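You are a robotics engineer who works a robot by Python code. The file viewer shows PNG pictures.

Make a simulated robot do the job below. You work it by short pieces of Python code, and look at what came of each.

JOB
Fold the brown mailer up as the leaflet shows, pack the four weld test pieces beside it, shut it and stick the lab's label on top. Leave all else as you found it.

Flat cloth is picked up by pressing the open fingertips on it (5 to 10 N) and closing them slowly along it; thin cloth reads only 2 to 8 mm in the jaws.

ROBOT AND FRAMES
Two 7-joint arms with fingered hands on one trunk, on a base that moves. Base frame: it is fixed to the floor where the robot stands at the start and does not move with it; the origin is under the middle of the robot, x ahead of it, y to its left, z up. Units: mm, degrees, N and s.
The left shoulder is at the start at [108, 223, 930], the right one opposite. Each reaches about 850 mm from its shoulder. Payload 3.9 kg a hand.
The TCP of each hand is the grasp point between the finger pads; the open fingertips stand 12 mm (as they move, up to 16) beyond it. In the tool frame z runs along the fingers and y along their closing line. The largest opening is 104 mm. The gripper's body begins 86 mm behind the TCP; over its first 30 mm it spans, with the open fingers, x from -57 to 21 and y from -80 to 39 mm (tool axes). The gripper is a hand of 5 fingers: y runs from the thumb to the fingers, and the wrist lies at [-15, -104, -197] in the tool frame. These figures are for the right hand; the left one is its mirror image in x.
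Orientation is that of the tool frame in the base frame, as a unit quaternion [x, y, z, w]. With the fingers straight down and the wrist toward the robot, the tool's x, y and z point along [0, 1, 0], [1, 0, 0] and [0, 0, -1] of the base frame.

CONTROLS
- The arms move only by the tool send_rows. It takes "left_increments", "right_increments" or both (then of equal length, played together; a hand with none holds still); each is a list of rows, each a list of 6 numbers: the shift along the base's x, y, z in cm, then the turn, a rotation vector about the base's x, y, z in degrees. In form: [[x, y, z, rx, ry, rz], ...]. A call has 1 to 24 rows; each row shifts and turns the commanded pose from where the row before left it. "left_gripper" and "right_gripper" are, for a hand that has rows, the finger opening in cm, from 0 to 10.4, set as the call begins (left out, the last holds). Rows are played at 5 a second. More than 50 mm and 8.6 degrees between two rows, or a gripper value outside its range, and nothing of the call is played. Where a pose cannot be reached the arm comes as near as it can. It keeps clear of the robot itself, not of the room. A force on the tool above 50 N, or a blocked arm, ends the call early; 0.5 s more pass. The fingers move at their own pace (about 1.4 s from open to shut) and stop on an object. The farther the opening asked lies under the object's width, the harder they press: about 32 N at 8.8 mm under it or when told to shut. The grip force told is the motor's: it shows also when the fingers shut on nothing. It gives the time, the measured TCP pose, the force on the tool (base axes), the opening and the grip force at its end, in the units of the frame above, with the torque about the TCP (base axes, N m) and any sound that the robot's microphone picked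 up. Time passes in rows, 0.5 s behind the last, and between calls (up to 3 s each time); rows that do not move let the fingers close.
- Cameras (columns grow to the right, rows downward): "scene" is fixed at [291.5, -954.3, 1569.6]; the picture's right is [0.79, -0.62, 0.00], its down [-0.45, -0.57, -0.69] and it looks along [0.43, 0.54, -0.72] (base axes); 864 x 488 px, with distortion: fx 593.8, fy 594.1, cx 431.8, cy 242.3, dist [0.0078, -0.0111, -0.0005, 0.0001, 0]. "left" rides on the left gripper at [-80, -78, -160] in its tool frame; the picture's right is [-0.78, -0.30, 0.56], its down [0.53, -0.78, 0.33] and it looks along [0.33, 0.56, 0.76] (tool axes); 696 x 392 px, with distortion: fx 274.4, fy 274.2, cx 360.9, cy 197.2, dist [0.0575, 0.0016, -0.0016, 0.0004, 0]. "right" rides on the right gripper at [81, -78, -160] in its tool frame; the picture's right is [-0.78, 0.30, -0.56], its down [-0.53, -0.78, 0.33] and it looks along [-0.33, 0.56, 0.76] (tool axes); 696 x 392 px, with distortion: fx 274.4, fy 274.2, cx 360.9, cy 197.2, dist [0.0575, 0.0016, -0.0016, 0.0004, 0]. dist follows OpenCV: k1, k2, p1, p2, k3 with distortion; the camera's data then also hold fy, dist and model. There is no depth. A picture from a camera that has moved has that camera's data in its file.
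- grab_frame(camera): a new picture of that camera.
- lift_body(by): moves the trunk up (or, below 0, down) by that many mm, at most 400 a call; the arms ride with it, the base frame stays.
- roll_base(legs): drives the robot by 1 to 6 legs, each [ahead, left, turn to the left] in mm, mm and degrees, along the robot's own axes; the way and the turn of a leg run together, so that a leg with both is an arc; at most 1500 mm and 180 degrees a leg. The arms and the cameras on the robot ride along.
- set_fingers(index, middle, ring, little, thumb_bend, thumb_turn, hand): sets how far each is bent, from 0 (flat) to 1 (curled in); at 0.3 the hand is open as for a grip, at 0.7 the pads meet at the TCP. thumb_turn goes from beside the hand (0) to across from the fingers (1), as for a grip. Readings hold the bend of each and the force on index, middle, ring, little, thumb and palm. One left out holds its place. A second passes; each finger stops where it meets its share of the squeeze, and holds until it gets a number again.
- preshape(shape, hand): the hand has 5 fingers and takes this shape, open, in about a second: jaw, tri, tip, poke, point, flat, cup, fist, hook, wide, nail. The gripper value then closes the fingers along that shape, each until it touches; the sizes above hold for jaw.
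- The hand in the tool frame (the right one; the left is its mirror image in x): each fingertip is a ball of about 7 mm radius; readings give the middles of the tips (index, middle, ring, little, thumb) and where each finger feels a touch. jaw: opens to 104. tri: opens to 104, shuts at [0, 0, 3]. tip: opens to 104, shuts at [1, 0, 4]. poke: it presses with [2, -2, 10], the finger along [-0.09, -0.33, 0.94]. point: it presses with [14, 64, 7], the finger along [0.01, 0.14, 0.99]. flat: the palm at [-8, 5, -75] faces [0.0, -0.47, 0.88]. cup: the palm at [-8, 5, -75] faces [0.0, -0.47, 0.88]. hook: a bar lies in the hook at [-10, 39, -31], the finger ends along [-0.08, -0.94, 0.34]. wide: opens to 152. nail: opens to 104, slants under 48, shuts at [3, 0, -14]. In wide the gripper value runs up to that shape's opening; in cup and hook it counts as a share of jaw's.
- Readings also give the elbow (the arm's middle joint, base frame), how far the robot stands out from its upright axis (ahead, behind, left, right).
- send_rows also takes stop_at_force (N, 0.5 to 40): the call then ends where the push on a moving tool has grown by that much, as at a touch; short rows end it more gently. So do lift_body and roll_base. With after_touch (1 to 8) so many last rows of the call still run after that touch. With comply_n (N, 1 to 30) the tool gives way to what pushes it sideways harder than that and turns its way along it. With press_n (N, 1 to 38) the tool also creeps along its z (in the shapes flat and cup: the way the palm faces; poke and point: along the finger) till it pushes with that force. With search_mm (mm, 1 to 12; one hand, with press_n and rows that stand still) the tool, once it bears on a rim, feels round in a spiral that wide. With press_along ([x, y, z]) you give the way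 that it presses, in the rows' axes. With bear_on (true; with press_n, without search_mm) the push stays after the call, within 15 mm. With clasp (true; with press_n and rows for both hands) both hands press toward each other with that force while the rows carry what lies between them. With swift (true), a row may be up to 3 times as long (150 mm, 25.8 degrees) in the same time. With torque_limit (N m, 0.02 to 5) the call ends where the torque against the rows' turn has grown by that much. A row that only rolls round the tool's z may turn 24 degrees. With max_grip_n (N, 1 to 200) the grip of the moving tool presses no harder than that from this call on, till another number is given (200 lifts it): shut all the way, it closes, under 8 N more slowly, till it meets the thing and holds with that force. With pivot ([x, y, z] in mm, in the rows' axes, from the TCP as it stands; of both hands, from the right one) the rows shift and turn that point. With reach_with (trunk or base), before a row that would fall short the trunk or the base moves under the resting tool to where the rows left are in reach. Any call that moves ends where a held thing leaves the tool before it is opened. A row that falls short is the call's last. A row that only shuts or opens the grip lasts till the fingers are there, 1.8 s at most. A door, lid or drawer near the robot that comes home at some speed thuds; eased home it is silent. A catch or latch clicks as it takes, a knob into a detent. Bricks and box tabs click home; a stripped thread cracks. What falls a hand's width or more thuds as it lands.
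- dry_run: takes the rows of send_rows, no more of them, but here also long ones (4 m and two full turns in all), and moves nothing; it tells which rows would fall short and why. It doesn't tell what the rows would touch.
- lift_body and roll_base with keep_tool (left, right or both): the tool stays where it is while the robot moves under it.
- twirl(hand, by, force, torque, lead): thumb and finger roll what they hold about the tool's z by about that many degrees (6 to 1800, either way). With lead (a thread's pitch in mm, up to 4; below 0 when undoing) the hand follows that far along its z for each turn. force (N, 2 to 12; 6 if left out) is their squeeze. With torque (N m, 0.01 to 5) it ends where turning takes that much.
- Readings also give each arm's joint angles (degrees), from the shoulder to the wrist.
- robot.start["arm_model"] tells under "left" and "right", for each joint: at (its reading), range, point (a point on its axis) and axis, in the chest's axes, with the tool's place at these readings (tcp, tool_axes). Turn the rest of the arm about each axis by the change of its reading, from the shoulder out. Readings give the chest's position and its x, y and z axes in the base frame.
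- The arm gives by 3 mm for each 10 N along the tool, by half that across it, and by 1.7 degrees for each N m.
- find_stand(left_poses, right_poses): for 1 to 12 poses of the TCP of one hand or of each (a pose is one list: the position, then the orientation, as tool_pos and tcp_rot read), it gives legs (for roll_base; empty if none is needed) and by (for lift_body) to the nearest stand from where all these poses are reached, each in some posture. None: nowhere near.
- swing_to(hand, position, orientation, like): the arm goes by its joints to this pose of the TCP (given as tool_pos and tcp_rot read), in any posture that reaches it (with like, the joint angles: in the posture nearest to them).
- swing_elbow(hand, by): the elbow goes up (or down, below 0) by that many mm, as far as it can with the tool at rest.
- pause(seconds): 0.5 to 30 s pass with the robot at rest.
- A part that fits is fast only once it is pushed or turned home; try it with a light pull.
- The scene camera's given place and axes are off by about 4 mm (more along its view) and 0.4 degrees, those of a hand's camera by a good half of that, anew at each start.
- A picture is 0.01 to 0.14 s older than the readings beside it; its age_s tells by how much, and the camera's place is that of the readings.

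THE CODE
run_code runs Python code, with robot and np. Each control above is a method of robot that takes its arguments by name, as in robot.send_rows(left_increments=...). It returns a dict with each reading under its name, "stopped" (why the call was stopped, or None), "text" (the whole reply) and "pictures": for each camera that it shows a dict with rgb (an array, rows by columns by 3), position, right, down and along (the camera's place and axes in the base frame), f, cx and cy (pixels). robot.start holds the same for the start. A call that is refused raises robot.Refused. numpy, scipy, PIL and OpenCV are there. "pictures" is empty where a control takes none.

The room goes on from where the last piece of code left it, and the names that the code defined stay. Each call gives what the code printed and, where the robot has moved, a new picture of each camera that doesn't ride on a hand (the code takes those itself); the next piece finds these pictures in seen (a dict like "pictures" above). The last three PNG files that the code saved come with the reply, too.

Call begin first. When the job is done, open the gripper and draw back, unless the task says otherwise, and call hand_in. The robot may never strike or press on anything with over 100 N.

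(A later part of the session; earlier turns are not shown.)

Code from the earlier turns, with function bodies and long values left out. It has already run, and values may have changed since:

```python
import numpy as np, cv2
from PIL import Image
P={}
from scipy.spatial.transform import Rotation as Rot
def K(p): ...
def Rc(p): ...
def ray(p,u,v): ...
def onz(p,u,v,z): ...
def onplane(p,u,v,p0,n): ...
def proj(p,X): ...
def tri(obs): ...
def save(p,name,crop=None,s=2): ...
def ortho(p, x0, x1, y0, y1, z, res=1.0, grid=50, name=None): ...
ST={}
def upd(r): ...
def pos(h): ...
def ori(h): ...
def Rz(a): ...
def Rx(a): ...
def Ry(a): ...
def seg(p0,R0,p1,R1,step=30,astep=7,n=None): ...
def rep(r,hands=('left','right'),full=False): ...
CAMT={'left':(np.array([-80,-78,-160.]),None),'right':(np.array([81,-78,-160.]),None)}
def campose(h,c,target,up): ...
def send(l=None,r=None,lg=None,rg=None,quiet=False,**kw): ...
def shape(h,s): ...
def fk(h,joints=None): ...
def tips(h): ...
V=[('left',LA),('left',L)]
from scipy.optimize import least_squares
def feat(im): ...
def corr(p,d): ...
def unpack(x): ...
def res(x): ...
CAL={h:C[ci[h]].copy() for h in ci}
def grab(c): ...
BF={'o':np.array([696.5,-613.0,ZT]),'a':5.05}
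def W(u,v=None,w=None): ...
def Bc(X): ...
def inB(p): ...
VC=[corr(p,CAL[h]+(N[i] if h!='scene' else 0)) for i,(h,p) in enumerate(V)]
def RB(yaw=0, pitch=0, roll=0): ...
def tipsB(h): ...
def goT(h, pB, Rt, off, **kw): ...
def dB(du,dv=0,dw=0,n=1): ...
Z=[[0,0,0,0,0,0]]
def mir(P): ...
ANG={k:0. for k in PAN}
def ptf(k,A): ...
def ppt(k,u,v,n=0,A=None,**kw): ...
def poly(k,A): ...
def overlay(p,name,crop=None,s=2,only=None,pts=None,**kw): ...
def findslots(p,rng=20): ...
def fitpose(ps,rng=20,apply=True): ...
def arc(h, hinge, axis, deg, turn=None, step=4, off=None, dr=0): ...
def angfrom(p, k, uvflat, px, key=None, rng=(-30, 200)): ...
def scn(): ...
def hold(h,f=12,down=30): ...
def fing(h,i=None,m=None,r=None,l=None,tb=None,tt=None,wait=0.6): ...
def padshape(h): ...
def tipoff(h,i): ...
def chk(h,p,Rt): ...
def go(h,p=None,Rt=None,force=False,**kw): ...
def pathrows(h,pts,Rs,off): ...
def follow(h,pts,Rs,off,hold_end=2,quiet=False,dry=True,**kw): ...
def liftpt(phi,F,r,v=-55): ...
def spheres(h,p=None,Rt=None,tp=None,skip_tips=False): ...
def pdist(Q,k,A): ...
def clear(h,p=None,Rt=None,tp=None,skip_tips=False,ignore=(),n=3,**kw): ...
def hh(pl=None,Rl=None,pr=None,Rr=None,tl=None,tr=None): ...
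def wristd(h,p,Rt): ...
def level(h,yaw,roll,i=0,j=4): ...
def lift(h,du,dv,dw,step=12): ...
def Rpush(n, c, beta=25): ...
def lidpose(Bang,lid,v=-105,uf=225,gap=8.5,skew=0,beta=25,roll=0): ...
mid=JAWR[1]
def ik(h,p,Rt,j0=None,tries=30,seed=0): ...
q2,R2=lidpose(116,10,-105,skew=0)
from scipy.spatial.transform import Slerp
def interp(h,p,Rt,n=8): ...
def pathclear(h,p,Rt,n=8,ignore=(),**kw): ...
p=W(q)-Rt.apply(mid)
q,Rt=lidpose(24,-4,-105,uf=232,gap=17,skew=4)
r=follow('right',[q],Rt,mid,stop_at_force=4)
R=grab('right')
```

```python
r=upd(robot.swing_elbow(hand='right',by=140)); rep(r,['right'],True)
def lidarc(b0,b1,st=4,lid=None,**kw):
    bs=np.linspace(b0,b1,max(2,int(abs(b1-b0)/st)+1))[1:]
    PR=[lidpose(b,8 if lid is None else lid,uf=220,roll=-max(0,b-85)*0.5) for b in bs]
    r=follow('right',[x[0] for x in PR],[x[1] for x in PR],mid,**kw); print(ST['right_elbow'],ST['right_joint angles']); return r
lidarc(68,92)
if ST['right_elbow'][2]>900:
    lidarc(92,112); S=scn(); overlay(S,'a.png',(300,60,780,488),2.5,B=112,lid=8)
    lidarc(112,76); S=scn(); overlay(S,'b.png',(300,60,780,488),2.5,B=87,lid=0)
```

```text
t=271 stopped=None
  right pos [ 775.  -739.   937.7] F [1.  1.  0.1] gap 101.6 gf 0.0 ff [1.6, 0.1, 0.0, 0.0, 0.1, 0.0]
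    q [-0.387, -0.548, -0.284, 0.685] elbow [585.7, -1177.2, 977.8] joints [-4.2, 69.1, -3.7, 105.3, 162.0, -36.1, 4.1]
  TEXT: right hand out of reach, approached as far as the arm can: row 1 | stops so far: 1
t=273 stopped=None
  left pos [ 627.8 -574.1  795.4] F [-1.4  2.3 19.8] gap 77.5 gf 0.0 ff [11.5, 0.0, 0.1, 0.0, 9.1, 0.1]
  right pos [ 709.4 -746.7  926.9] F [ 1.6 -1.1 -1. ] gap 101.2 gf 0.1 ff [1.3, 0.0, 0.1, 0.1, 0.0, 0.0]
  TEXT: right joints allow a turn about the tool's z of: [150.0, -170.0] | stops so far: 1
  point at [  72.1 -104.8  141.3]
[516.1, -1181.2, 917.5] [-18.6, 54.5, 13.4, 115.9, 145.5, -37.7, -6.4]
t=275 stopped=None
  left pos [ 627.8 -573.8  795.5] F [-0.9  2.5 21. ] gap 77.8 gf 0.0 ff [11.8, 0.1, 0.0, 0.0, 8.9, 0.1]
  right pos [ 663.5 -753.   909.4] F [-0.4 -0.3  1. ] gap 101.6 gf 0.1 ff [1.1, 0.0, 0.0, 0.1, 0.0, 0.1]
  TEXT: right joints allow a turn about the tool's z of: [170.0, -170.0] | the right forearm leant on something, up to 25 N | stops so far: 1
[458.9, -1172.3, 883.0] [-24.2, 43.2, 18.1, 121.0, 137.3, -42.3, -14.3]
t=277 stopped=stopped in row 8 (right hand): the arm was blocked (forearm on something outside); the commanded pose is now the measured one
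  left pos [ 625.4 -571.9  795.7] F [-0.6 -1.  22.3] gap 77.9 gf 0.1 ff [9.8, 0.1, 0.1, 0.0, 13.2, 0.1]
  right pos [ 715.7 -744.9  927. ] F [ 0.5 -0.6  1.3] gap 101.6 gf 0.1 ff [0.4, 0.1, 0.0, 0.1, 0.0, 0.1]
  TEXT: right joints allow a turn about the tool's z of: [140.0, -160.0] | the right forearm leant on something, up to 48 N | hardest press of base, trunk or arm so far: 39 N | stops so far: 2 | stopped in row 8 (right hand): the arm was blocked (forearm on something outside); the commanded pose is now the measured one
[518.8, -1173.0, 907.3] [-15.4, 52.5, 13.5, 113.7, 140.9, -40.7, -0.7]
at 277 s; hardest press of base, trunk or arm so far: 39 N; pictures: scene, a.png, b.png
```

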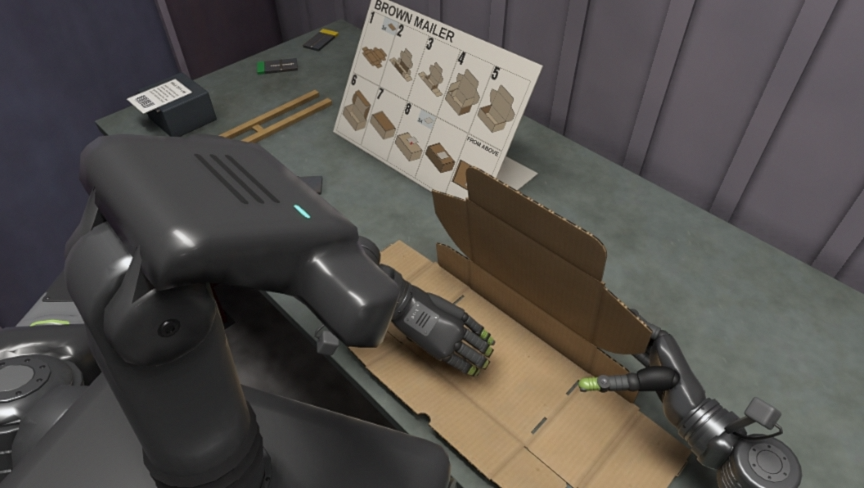

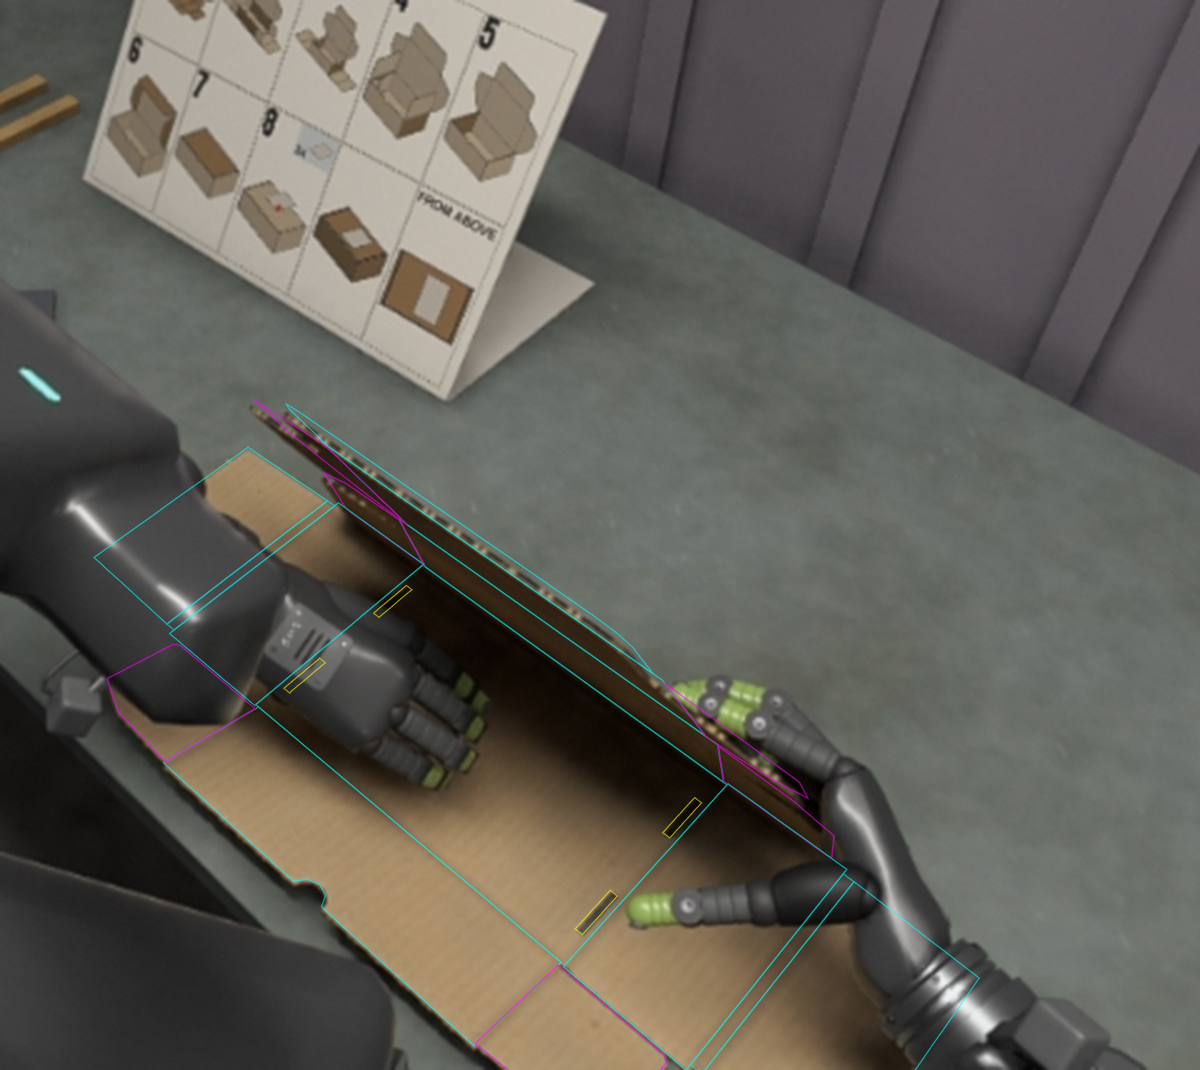

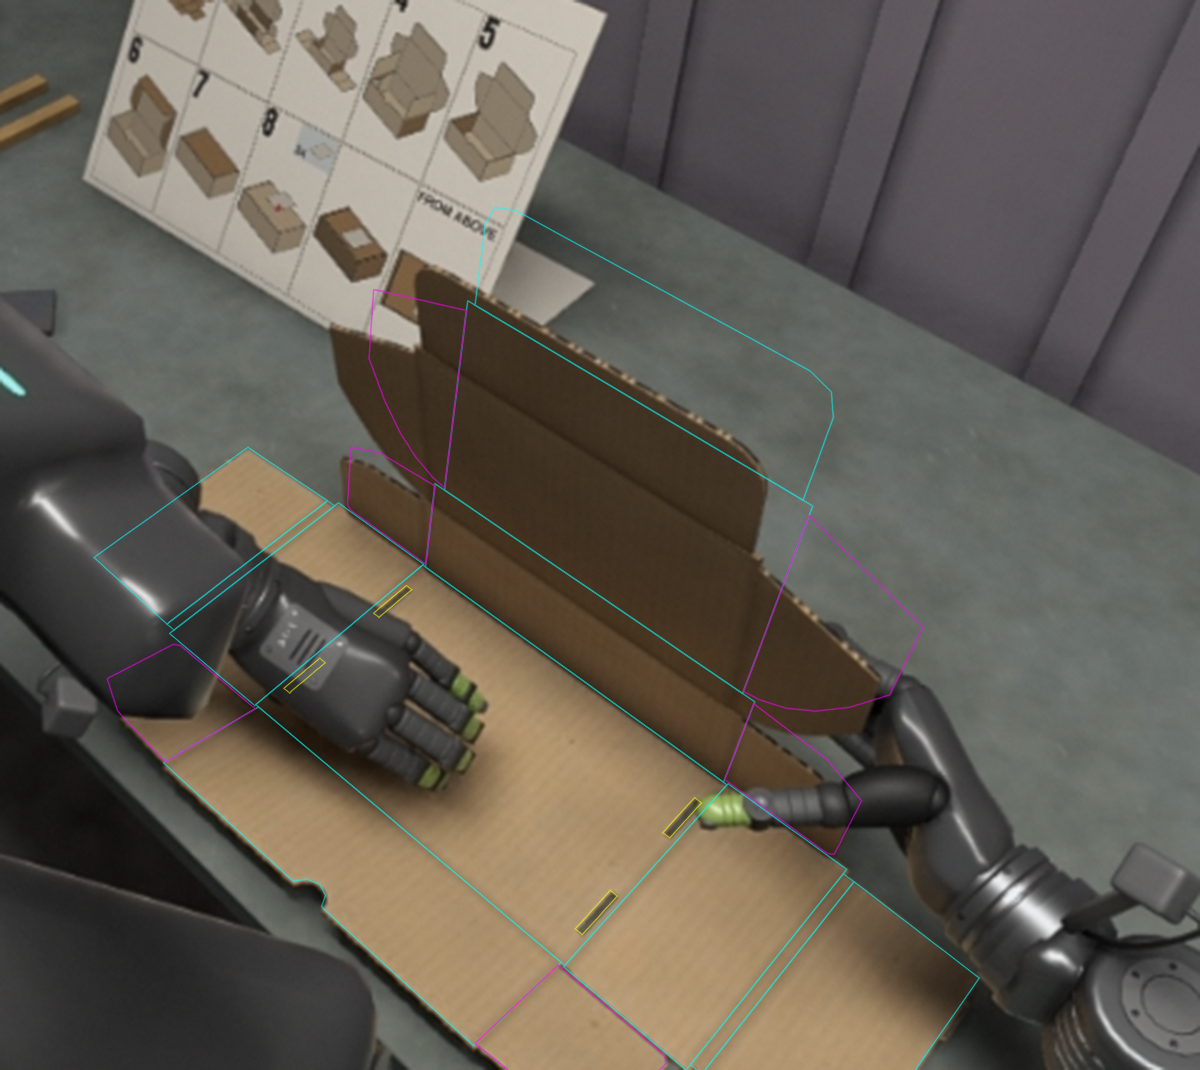

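```python
r=send(r=dB(12,0,45,6)+Z); print(ST['right_elbow'],fk('right')[3:6])
S=scn(); overlay(S,'a.png',(300,60,780,488),2.5,B=90,lid=0)
L=grab('left'); save(L,'b.png')
save(corr(P['right'],CAL['right']),'c.png')
```

```text
t=278 stopped=stopped in row 4 (right hand): the arm was blocked (hand on something outside); the commanded pose is now the measured one
  right pos [ 718.1 -745.5  938.9] F [ 0.7 -0.1  0.9] gap 101.5 gf 0.1 ff [0.4, 0.1, 0.0, 0.1, 0.0, 0.0]
  TEXT: right joints allow a turn about the tool's z of: [140.0, -160.0] | the right forearm leant on something, up to 43 N | hardest press of base, trunk or arm so far: 39 N | stops so far: 3 | stopped in row 4 (right hand): the arm was blocked (hand on something outside); the commanded pose is now the measured one
[517.7, -1174.6, 913.6] [[  512.3 -1173.4   913.9]
 [  591.9 -1115.    909.8]
 [  734.9  -967.9   925.4]]
at 278 s; hardest press of base, trunk or arm so far: 39 N; pictures: scene, a.png, b.png, c.png
```

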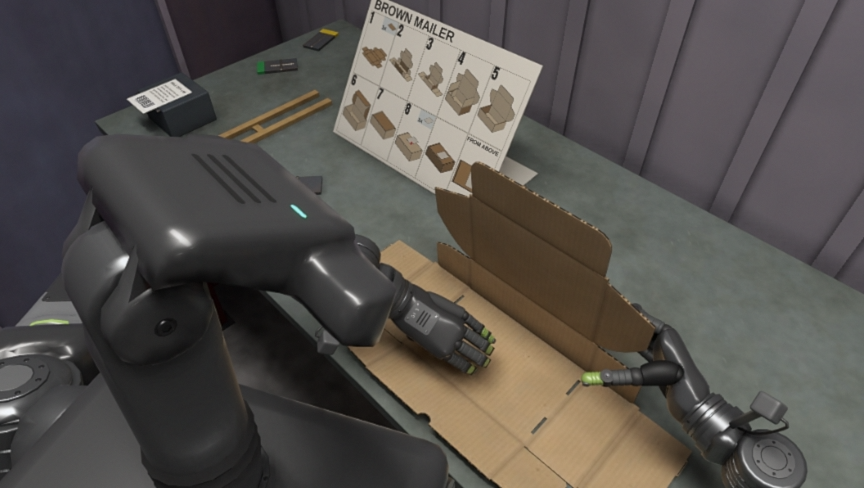

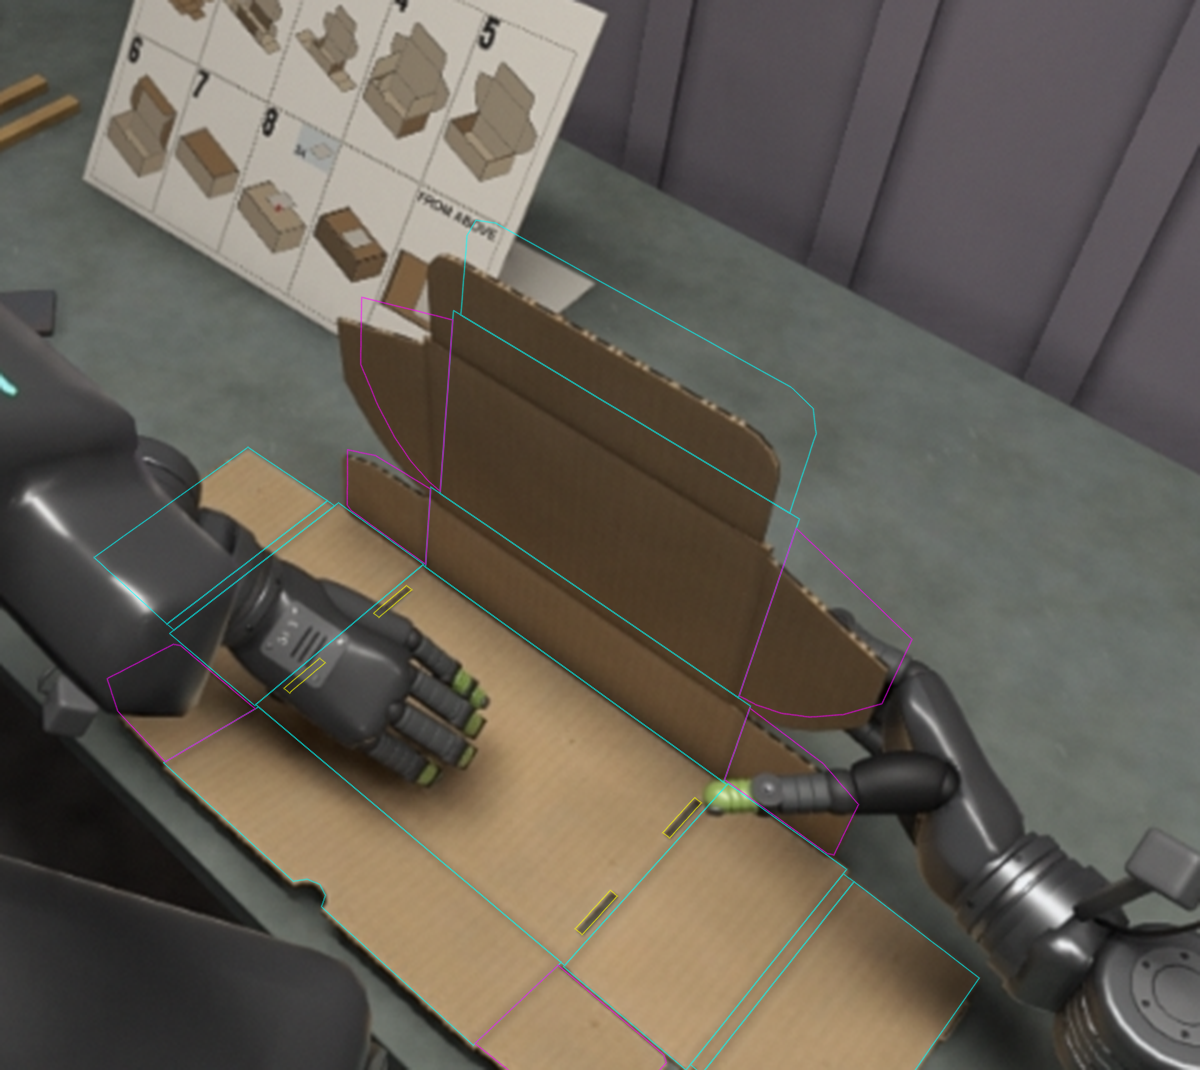

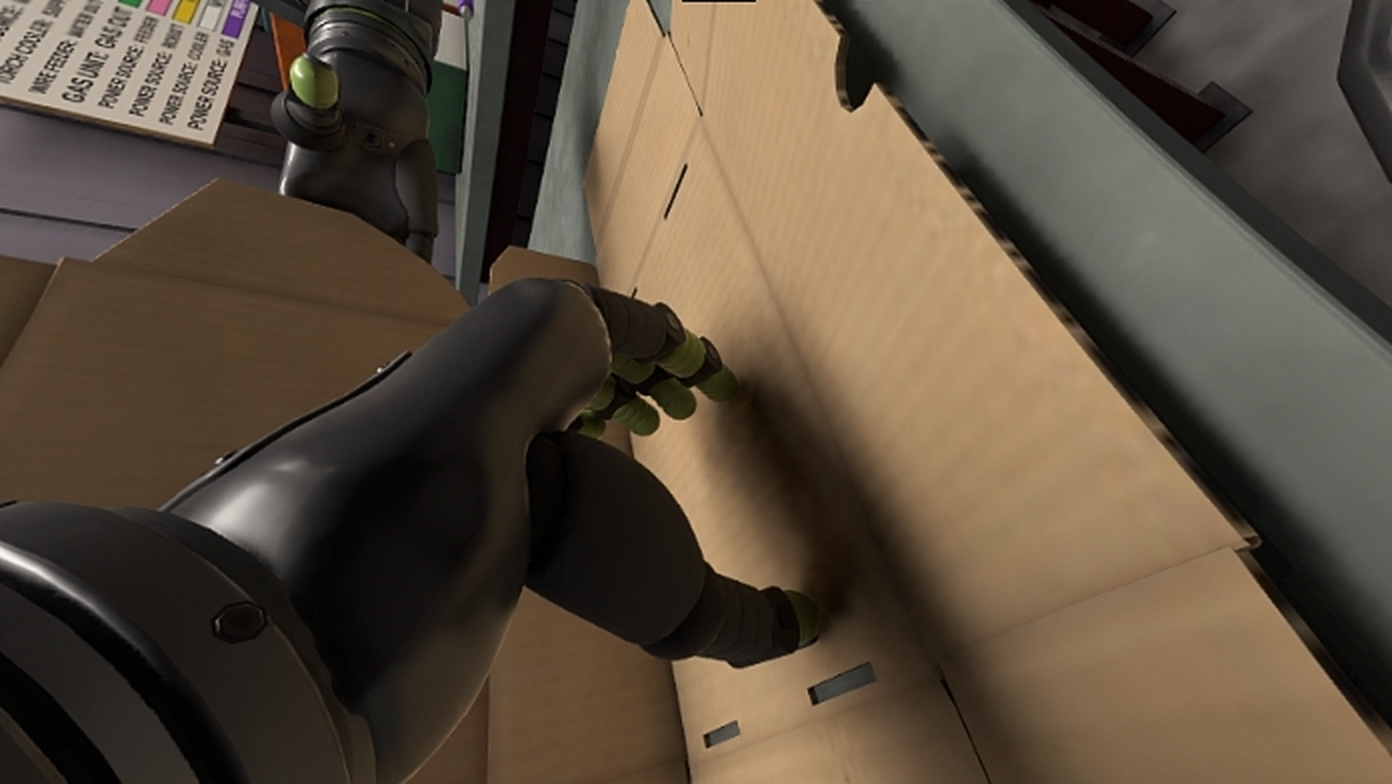

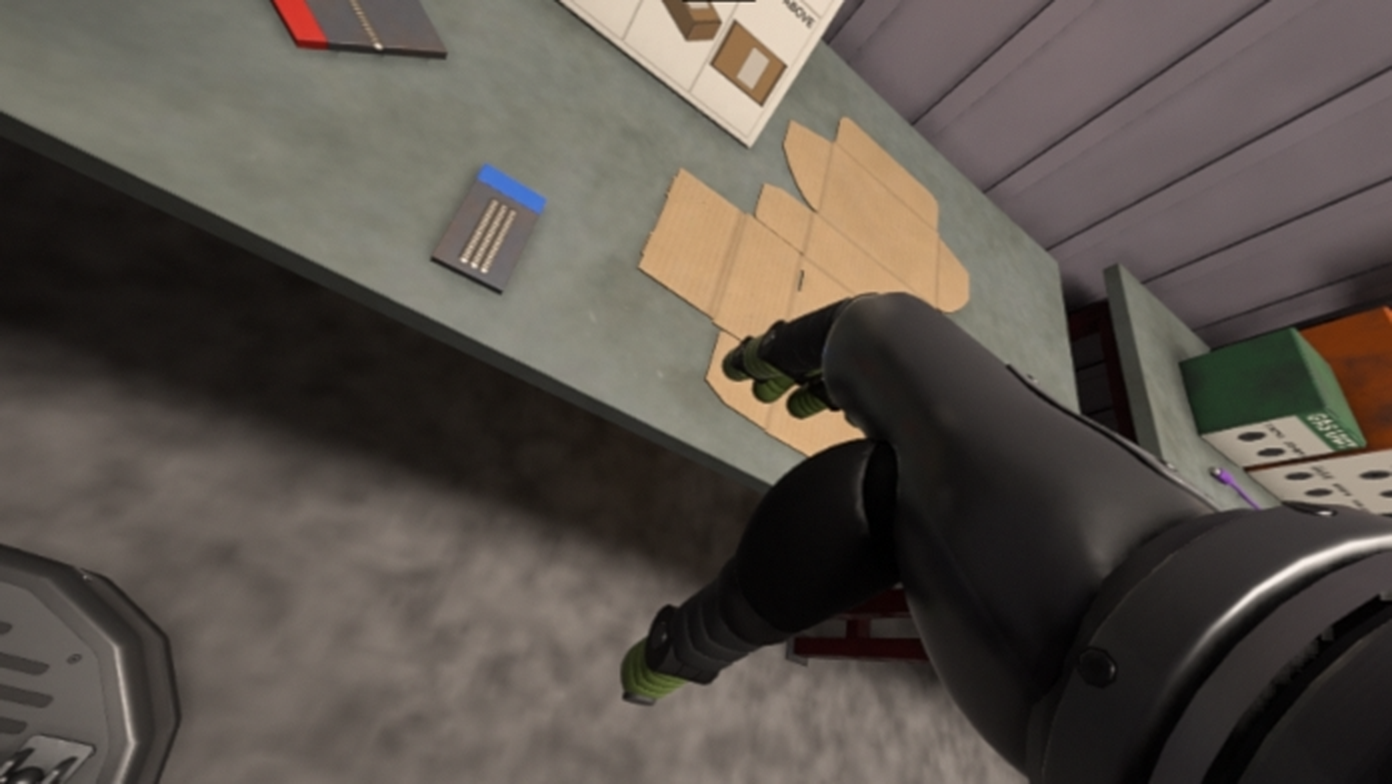

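```python
r=upd(robot.roll_base(legs=[[8,30,0]],keep_tool='left')); rep(r,full=True); print(ST['robot x, y, heading'],fk('right')[3:6])
ims=[]
for i in (7,8,12): ims.append(np.array(Image.fromarray(V[i][1]['rgb'])))
ims.append(V[6][1]['rgb'])
Image.fromarray(np.vstack([np.hstack(ims[:2]),np.hstack(ims[2:])])).save('a.png')
```

```text
t=280 stopped=None
  left pos [ 627.4 -575.   796.1] F [-0.3 -0.4  4.2] gap 77.1 gf 0.0 ff [0.0, 0.0, 0.0, 0.0, 3.6, 0.0]
    q [0.964, 0.096, 0.249, -0.009] elbow [313.0, -264.6, 985.4] joints [74.9, 25.7, -88.4, 109.1, 67.6, -41.8, -39.1]
  right pos [ 711.4 -717.7  937. ] F [-0.3 -0.7  0. ] gap 103.3 gf 0.1 ff [0.1, 0.1, 0.0, 0.0, 0.1, 0.7]
    q [0.32, 0.645, 0.354, -0.597] elbow [507.7, -1147.7, 910.1] joints [-15.4, 53.6, 14.7, 114.8, 141.0, -40.0, 1.2]
  TEXT: the right forearm leant on something, up to 36 N | hardest press of base, trunk or arm so far: 39 N | stops so far: 3
[238.9, -735.4, 34.5] [[  508.9 -1148.    911.6]
 [  588.2 -1089.1   907.9]
 [  730.3  -941.3   924.2]]
at 280 s; hardest press of base, trunk or arm so far: 39 N; pictures: scene, a.png
```

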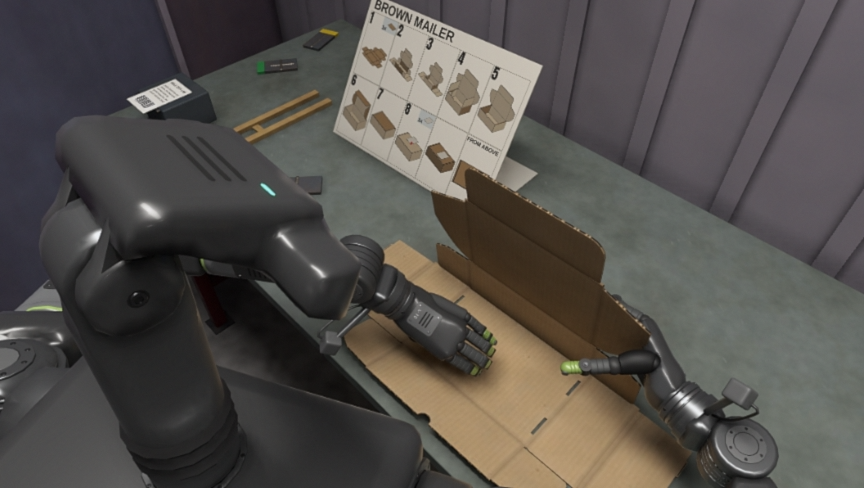

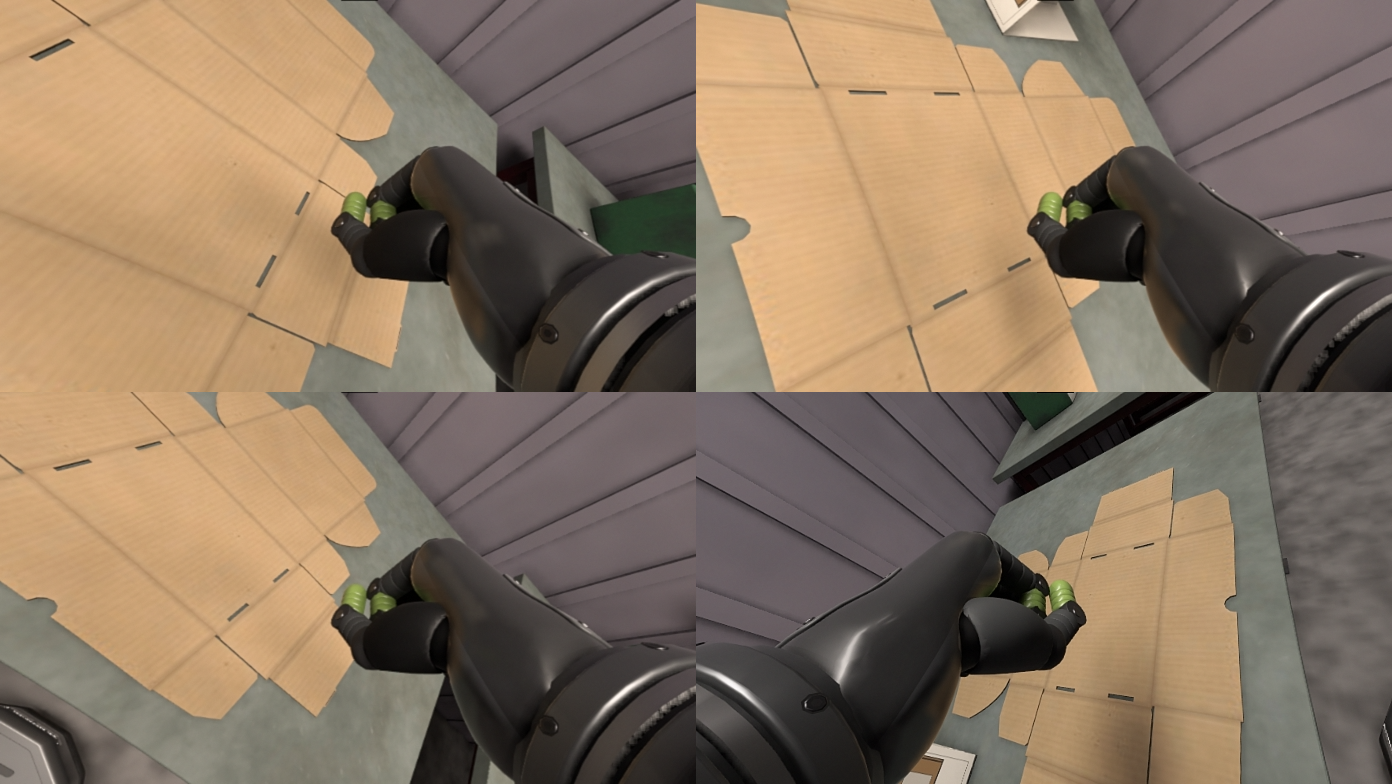

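```python
r=upd(robot.pause(seconds=0.5)); rep(r)
X,e=tri([(corr(P['right'],CAL['right']),1117/2,265/2),(VC[7],545,128),(VC[6],296,81)]); print(X,e)
def camat(h,p,q):
    Rt=Rot.from_quat(q); c=dict(P[h]); c['position']=np.array(p)+Rt.apply(CAMT[h][0]); c['right'],c['down'],c['along']=(Rt*CAMT[h][1]).as_matrix().T; return corr(c,CAL[h])
Lx=camat('left',[647.9,-650.7,906.7],[0.862,0.2,-0.269,0.381]); Rx_=camat('right',[328,-421.6,1101.1],[0.991,0.131,0,0.001])
print(tri([(Lx,982/2,340/2),(Rx_,779/2,67/2)]))
print(tri([(Lx,428/2,308/2),(VC[7],545,128),(corr(P['right'],CAL['right']),1117/2,265/2)]))
print('own table corner',onz(Rx_,722/2,107/2,781), 'leg',onz(Rx_,517/2,335/2,0))
```

```text
t=281 stopped=None
  left pos [ 627.4 -575.2  796.6] F [0.  0.7 0.8] gap 77.0 gf 0.0 ff [0.0, 0.0, 0.0, 0.0, 0.3, 0.0]
  right pos [ 711.8 -717.7  937.1] F [ 0.6 -0.1  0.4] gap 103.4 gf 0.1 ff [0.1, 0.0, 0.1, 0.0, 0.1, 0.4]
  TEXT: hardest press of base, trunk or arm so far: 39 N | stops so far: 3
[ 1237.7 -1082.3   857.8] [7.9, 2.2, 8.1]
(array([  526.6, -1172. ,   847. ]), [0.6, 0.6])
(array([ 1275.7, -1106.8,   843.5]), [2.8, 1.2, 3.3])
own table corner [  542.  -1096.7   781. ] leg [  584.8 -1016.1     0. ]
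at 281 s; hardest press of base, trunk or arm so far: 39 N; pictures: scene
```

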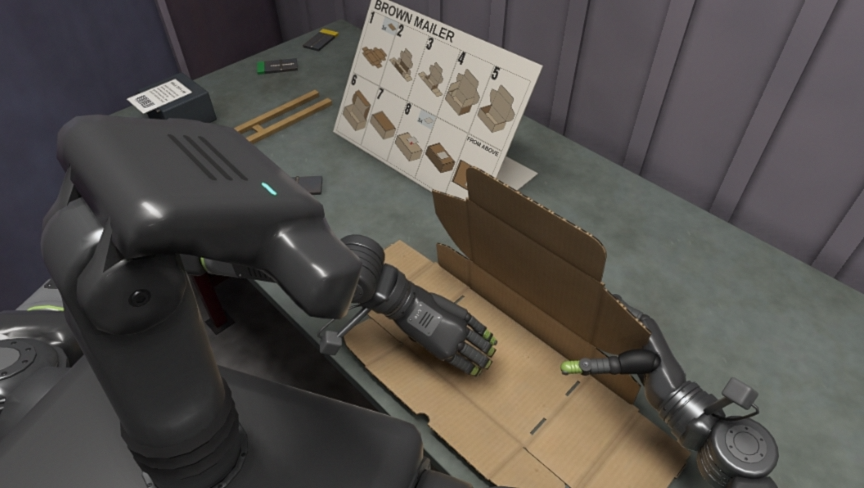

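```python
NC=np.array([527,-1172,847.]); NF=np.array([1276,-1107,845.])
def boxd(X,o,ang,lo,hi):
    q=Rz(-ang).apply(np.atleast_2d(X)-o); return np.linalg.norm(np.maximum(0,np.maximum(np.array(lo)-q,q-np.array(hi))),axis=1)
def envd(X):
    X=np.atleast_2d(X)
    d={'neigh':boxd(X,NC,5,[0,-2000,-847],[760,0,0]),'machines':boxd(X,NC,5,[250,-2000,0],[760,-60,300]),
       'table':boxd(X,np.array([542,-1097,781.]),6.1,[0,0,-40],[725,1525,0]),
       'wallL':(np.array([255,600,0.])-X)@np.array([-0.33,0.944,0]),
       'disp':boxd(X,np.array([520,297,781.]),6,[-65,-60,0],[85,60,75])}
    bl=np.array([783,38,781.]); e1=np.array([67,-413,0.])/418.4; e2=np.array([151,24.5,262])/303.4; q=X-bl; a=np.clip(q@e1,0,420); b=np.clip(q@e2,0,304)
    d['leaflet']=np.linalg.norm(q-a[:,None]*e1-b[:,None]*e2,axis=1)
    return d
def armclear(h,j=None):
    F=fk(h,j); pts=np.vstack([np.linspace(F[2],F[3],4),np.linspace(F[3],F[4],3),np.linspace(F[4],F[5],5)]); rad=np.array([55,55,62,75,75,68,58,58,55,52,52,55])
    d=envd(pts); return sorted((round(float((v-rad).min())),k) for k,v in d.items())[:2]
print(armclear('right'),armclear('right',[-15.4,52.5,13.5,113.7,140.9,-40.7,-0.7]))
r=upd(robot.lift_body(by=110,keep_tool='left')); rep(r,full=True); print(armclear('right'))
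r=send(r=dB(18,-25,10,4)+Z); print(armclear('right'),ST['right_elbow'])
S=scn(); overlay(S,'a.png',(300,60,780,488),2.5,B=90,lid=0)
```

```text
[(-3, 'neigh'), (62, 'table')] [(-6, 'neigh'), (56, 'table')]
t=284 stopped=None
  left pos [ 626.5 -573.7  795.8] F [0.6 0.4 3.9] gap 78.8 gf 0.1 ff [3.1, 0.0, 0.0, 0.0, 0.1, 0.0]
    q [0.963, 0.095, 0.25, -0.008] elbow [292.6, -305.9, 1059.0] joints [62.1, 21.6, -96.0, 91.6, 72.1, -28.6, -54.8]
  right pos [ 710.4 -718.1 1047.9] F [-0.1 -0.5 -0.1] gap 103.4 gf 0.0 ff [0.3, 0.0, 0.0, 0.0, 0.1, 0.1]
    q [0.32, 0.645, 0.354, -0.597] elbow [475.3, -1081.6, 951.0] joints [-6.8, 35.9, 18.4, 110.0, 116.3, -55.8, 18.0]
  TEXT: hardest press of base, trunk or arm so far: 39 N | stops so far: 3
[(70, 'neigh'), (106, 'table')]
t=286 stopped=None
  right pos [ 730.6 -741.3 1059.2] F [-0.8  0.3 -0.1] gap 103.4 gf 0.0 ff [0.2, 0.0, 0.0, 0.1, 0.0, 0.0]
  TEXT: right joints allow a turn about the tool's z of: [160.0, -110.0] | hardest press of base, trunk or arm so far: 39 N | stops so far: 3
[(69, 'neigh'), (111, 'table')] [487.2, -1089.7, 960.0]
at 285 s; hardest press of base, trunk or arm so far: 39 N; pictures: scene, a.png
```

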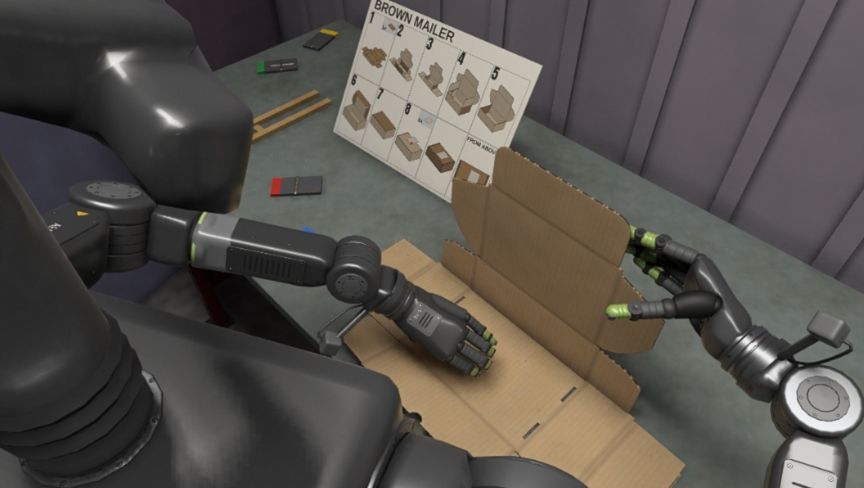

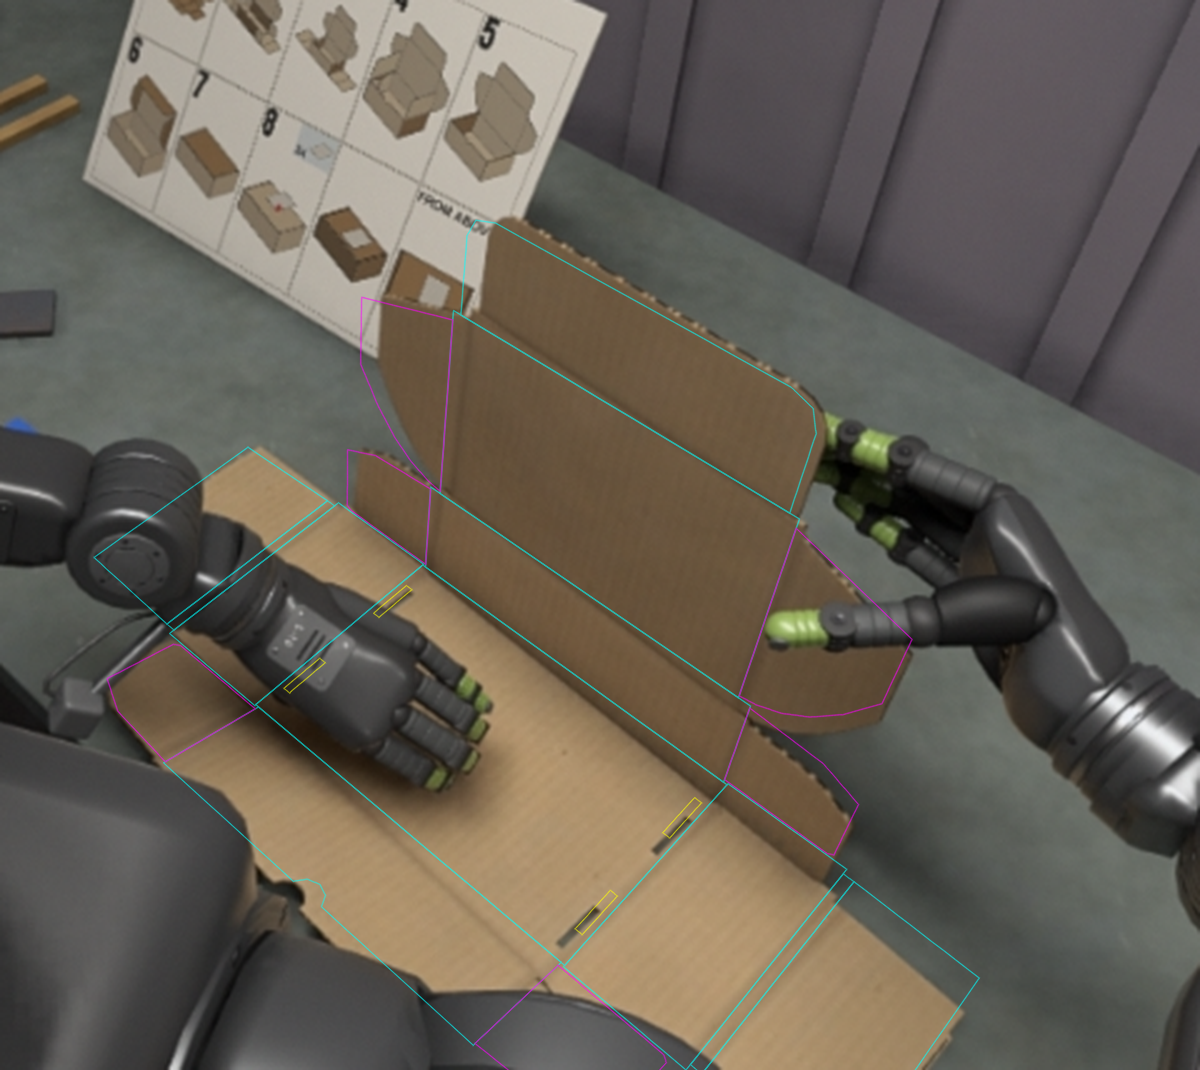

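```python
_send=send
GUARD=35
def send(l=None,r=None,**kw):
    res=_send(l=l,r=r,**kw)
    if 'leant' in res['text']: raise RuntimeError('LEANT '+res['text'].split('\n')[-3])
    for h,x in(('left',l),('right',r)):
        if x is not None:
            c=armclear(h)
            if c[0][0]<GUARD: raise RuntimeError('arm close: %s %s elbow %s'%(h,c,res[h+'_elbow']))
            if c[0][0]<70: print('  (arm clearance',h,c[0],')')
    return res
def _go(h,p=None,Rt=None,g=None,step=30,astep=7,quiet=False,chunk=None,**kw):
    p=pos(h) if p is None else np.array(p,float); Rt=ori(h) if Rt is None else Rt
    rows=seg(pos(h),ori(h),p,Rt,step,astep); i=0
    while i<len(rows):
        n=chunk or int(np.clip((armclear(h)[0][0]-GUARD)/max(step,15),2,24))
        last=i+n>=len(rows)
        res=send(**{h[0]:rows[i:i+n],h[0]+'g':g},quiet=quiet or not last,**kw); i+=n
        if res['stopped']:
            if (not last or quiet) and 'held thing' not in res['stopped']: rep(res,[h])
            break
    return res
def lift(h,du,dv,dw,step=12):
    tgt=pos(h)+Rz(BF['a']).apply([du,dv,dw]); Rt=ori(h)
    for i in range(4):
        r=_go(h,tgt,Rt,step=step,quiet=True)
        if r['stopped'] and 'held thing' not in r['stopped']: raise RuntimeError(r['stopped'])
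        if np.linalg.norm(pos(h)-tgt)<4: break
    return r
def edgescore(ps,keys,A):
    tot=[];
    for p in ps:
        if 'g' not in p:
            f=cv2.GaussianBlur(np.log(p['rgb'].astype('f4')+12),(0,0),0.8); p['g']=(cv2.Sobel(f,cv2.CV_32F,1,0),cv2.Sobel(f,cv2.CV_32F,0,1))
        for k in keys:
            Q=poly(k,A); Q2=np.roll(Q,-1,0); X=[];D=[]
            for a,b in zip(Q,Q2):
                n=max(1,int(np.linalg.norm(b-a)/4)); X.append(a+(b-a)*((np.arange(n)+.5)/n)[:,None]); D.append(np.tile((b-a)/np.linalg.norm(b-a),(n,1)))
            X=np.vstack(X);D=np.vstack(D); Xw=W(X); c=(Xw-p['position'])@Rc(p).T; uv=proj(p,Xw); t=proj(p,W(X+D))-uv; t/=np.linalg.norm(t,axis=1)[:,None]+1e-9
            ok=(c[:,2]>10)&(np.hypot(c[:,0],c[:,1])<2*c[:,2]); uv[~ok]=-50
            gx,gy=[cv2.remap(g,uv[:,:1].astype('f4'),uv[:,1:].astype('f4'),cv2.INTER_LINEAR)[:,0] for g in p['g']]
            s=np.linalg.norm(gx*t[:,1:]-gy*t[:,:1],axis=1)-np.linalg.norm(gx*t[:,:1]+gy*t[:,1:],axis=1)*.7; tot.append(np.clip(s,-.3,1.0))
    return float(np.concatenate(tot).mean())
def scan(ps,key,lo,hi,keys=None,st=1,apply=True):
    aa=np.arange(lo,hi+.1,st); sc=np.array([edgescore(ps,keys or [key],dict(ANG,**{key:a})) for a in aa]); i=sc.argmax()
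    rest=sc[abs(aa-aa[i])>5]; print(key,aa[i],'score %.2f next %.2f'%(sc[i],rest.max() if len(rest) else 0))
    if apply: ANG[key]=float(aa[i])
    return aa[i]
lift('right',25,-15,0)
lift('left',0,0,15)
S=scn(); L=grab('left'); R=grab('right'); fitpose([S,L],25); fitpose([S,L],6)
ANG['lid']=0
scan([S,L],'B',70,105,['B','eBL','eBR']); scan([S,L],'lid',-20,20,['lid','wL','wR','flap']); scan([S,L],'F',5,30,['F','eFL','eFR'])
overlay(S,'a.png',(300,60,780,488),2.5); overlay(L,'b.png')
```

```text
fit n=4 shift [-7.9 -0.2 -3.2] res 0.8
{'o': array([ 664.9, -617.7,  781. ]), 'a': np.float64(4.664905166788868)}
fit n=4 shift [ 0.  -0.1 -0. ] res 0.6
{'o': array([ 664.9, -617.9,  781. ]), 'a': np.float64(4.644213960456811)}
B 83.0 score 0.40 next 0.34
lid -1.0 score 0.29 next 0.14
F 16.0 score 0.25 next 0.23
at 288 s; hardest press of base, trunk or arm so far: 39 N; pictures: scene, a.png, b.png
```

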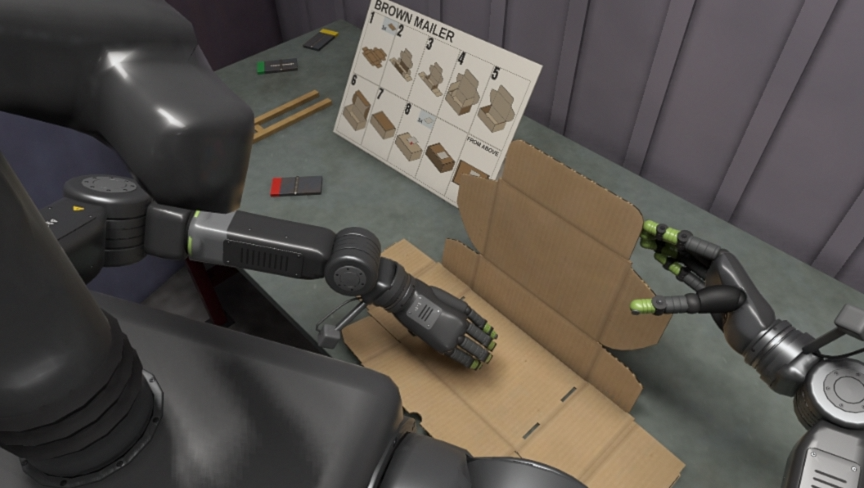

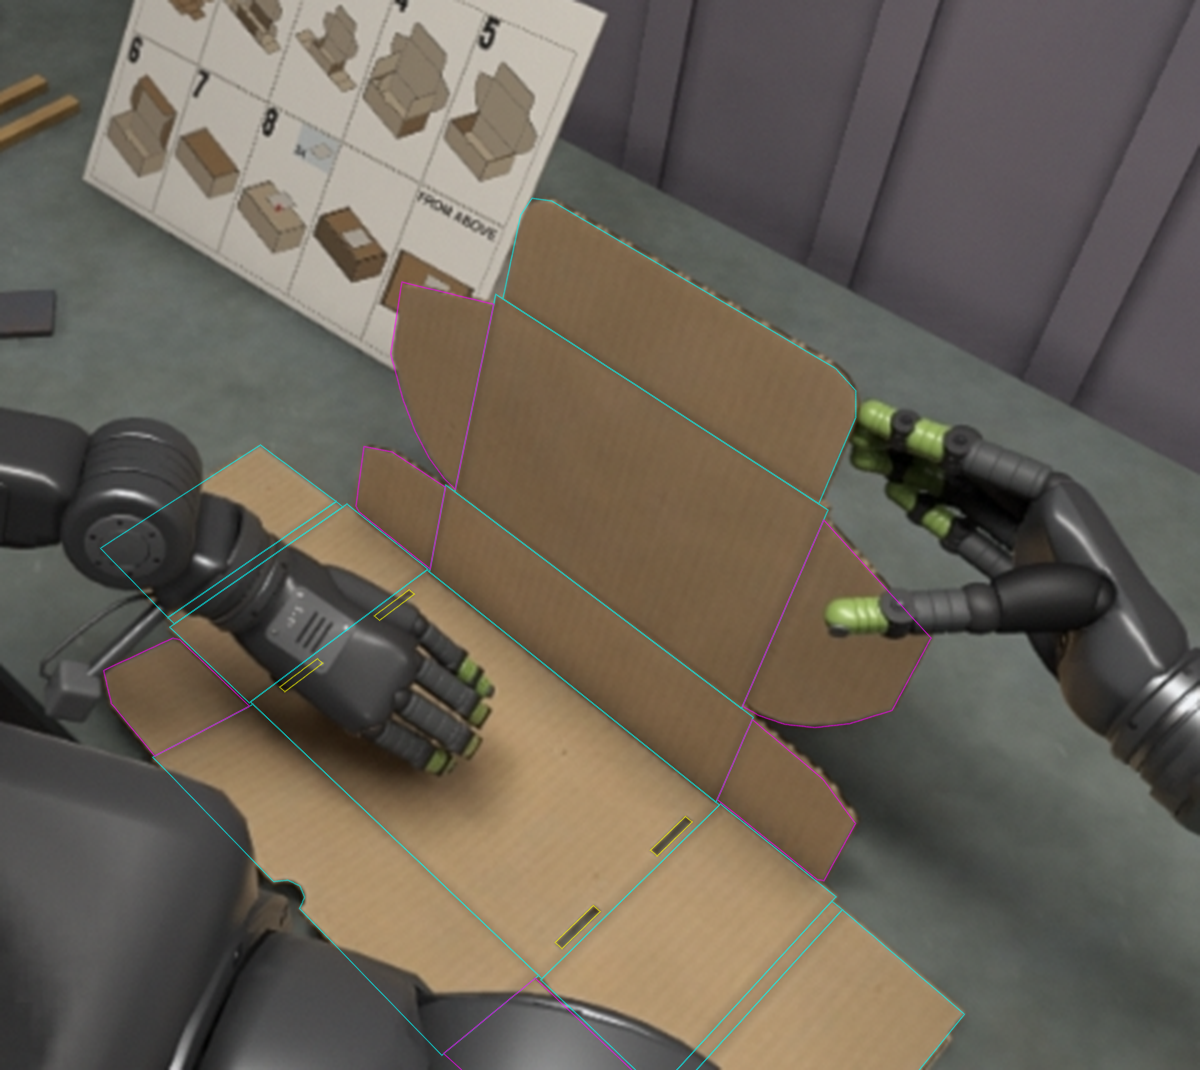

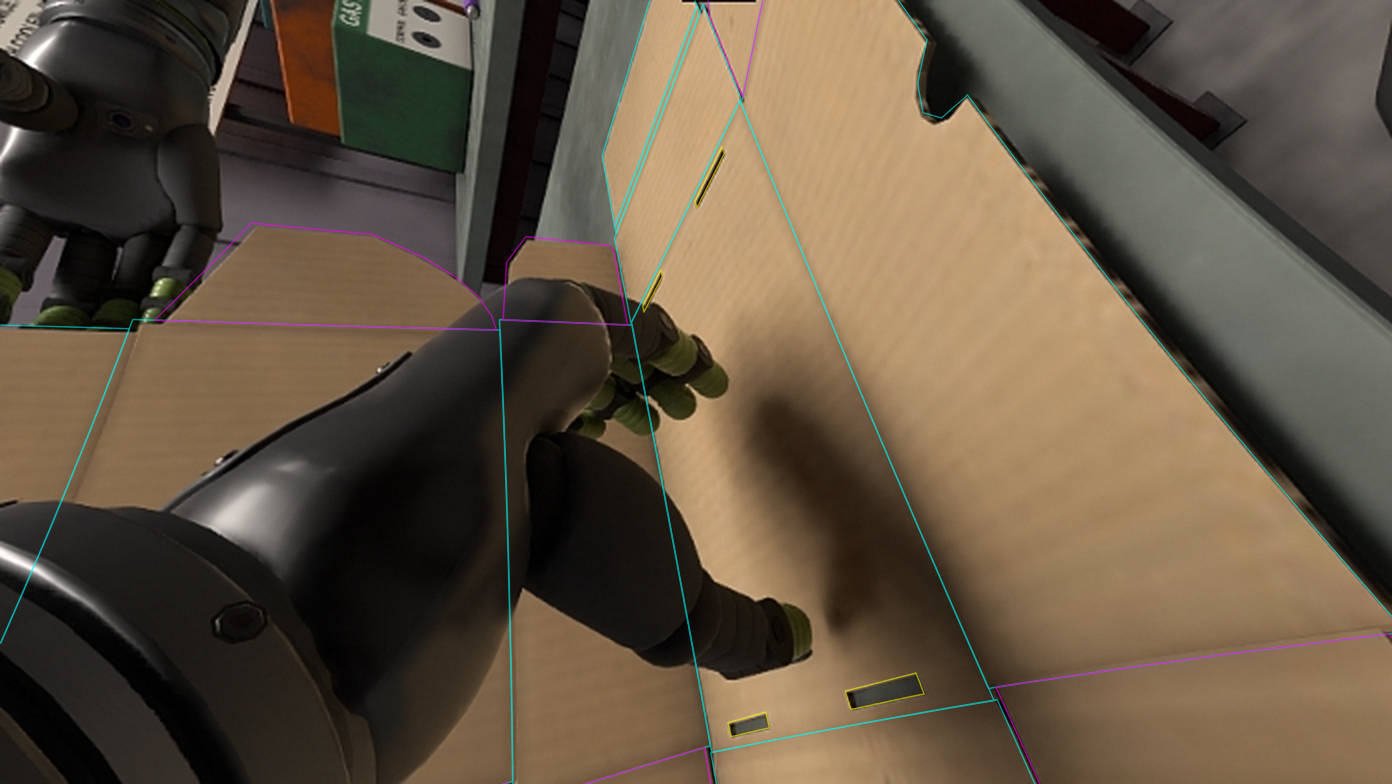

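```python
print(ST['robot x, y, heading'],fk('right')[1],fk('left')[1])
for skew,beta,roll in[(-30,40,0),(-30,45,-20),(-40,50,0),(-40,50,-20),(-25,40,-25)]:
  for Bang,lid in[(83,-1),(119,9)]:
    q,Rt=lidpose(Bang,lid,-100,uf=215,skew=skew,beta=beta,roll=roll if Bang>100 else 0); p=W(q)-Rt.apply(mid)
    print(skew,beta,Bang,'wrist',(p+Rt.apply([-15,-104,-197])).round(),wristd('right',p,Rt),clear('right',p,Rt,skip_tips=True,B=Bang,lid=lid),hh(pr=p,Rr=Rt))
```

```text
[239.0, -735.5, 34.5] [ 377.7 -913.1 1212. ] [ 125.2 -545.3 1212. ]
-30 40 83 wrist [ 817. -934. 1040.] 472 [(3, 'wR', 'mid'), (4, 'lid', 'mid'), (45, 'B', 'mid')] (149, 'tip', 'tip')
-30 40 119 wrist [ 629. -949. 1003.] 329 [(3, 'wR', 'mid'), (4, 'lid', 'mid'), (45, 'B', 'mid')] (91, 'pip', 'tip')
-30 45 83 wrist [ 839. -931. 1037.] 494 [(5, 'wR', 'mid'), (6, 'lid', 'mid'), (45, 'B', 'mid')] (149, 'tip', 'tip')
-30 45 119 wrist [ 690. -943. 1029.] 363 [(8, 'wR', 'mid'), (9, 'lid', 'mid'), (39, 'eBR', 'mid')] (94, 'pip', 'tip')
-40 50 83 wrist [ 864. -901. 1068.] 507 [(7, 'lid', 'mid'), (7, 'wR', 'mid'), (49, 'B', 'mid')] (150, 'tip', 'tip')
-40 50 119 wrist [ 641. -919. 1058.] 305 [(7, 'lid', 'mid'), (7, 'wR', 'mid'), (50, 'B', 'mid')] (89, 'pip', 'tip')
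-40 50 83 wrist [ 864. -901. 1068.] 507 [(7, 'lid', 'mid'), (7, 'wR', 'mid'), (49, 'B', 'mid')] (150, 'tip', 'tip')
-40 50 119 wrist [ 698. -914. 1070.] 351 [(10, 'lid', 'mid'), (10, 'wR', 'mid'), (44, 'B', 'mid')] (91, 'pip', 'tip')
-25 40 83 wrist [ 815. -944. 1020.] 479 [(3, 'wR', 'mid'), (5, 'lid', 'mid'), (41, 'eBR', 'mid')] (149, 'tip', 'tip')
-25 40 119 wrist [ 685. -955. 1006.] 372 [(6, 'wR', 'mid'), (7, 'lid', 'mid'), (34, 'eBR', 'mid')] (94, 'pip', 'tip')
at 288 s; hardest press of base, trunk or arm so far: 39 N; pictures: none, as the robot has not moved
```

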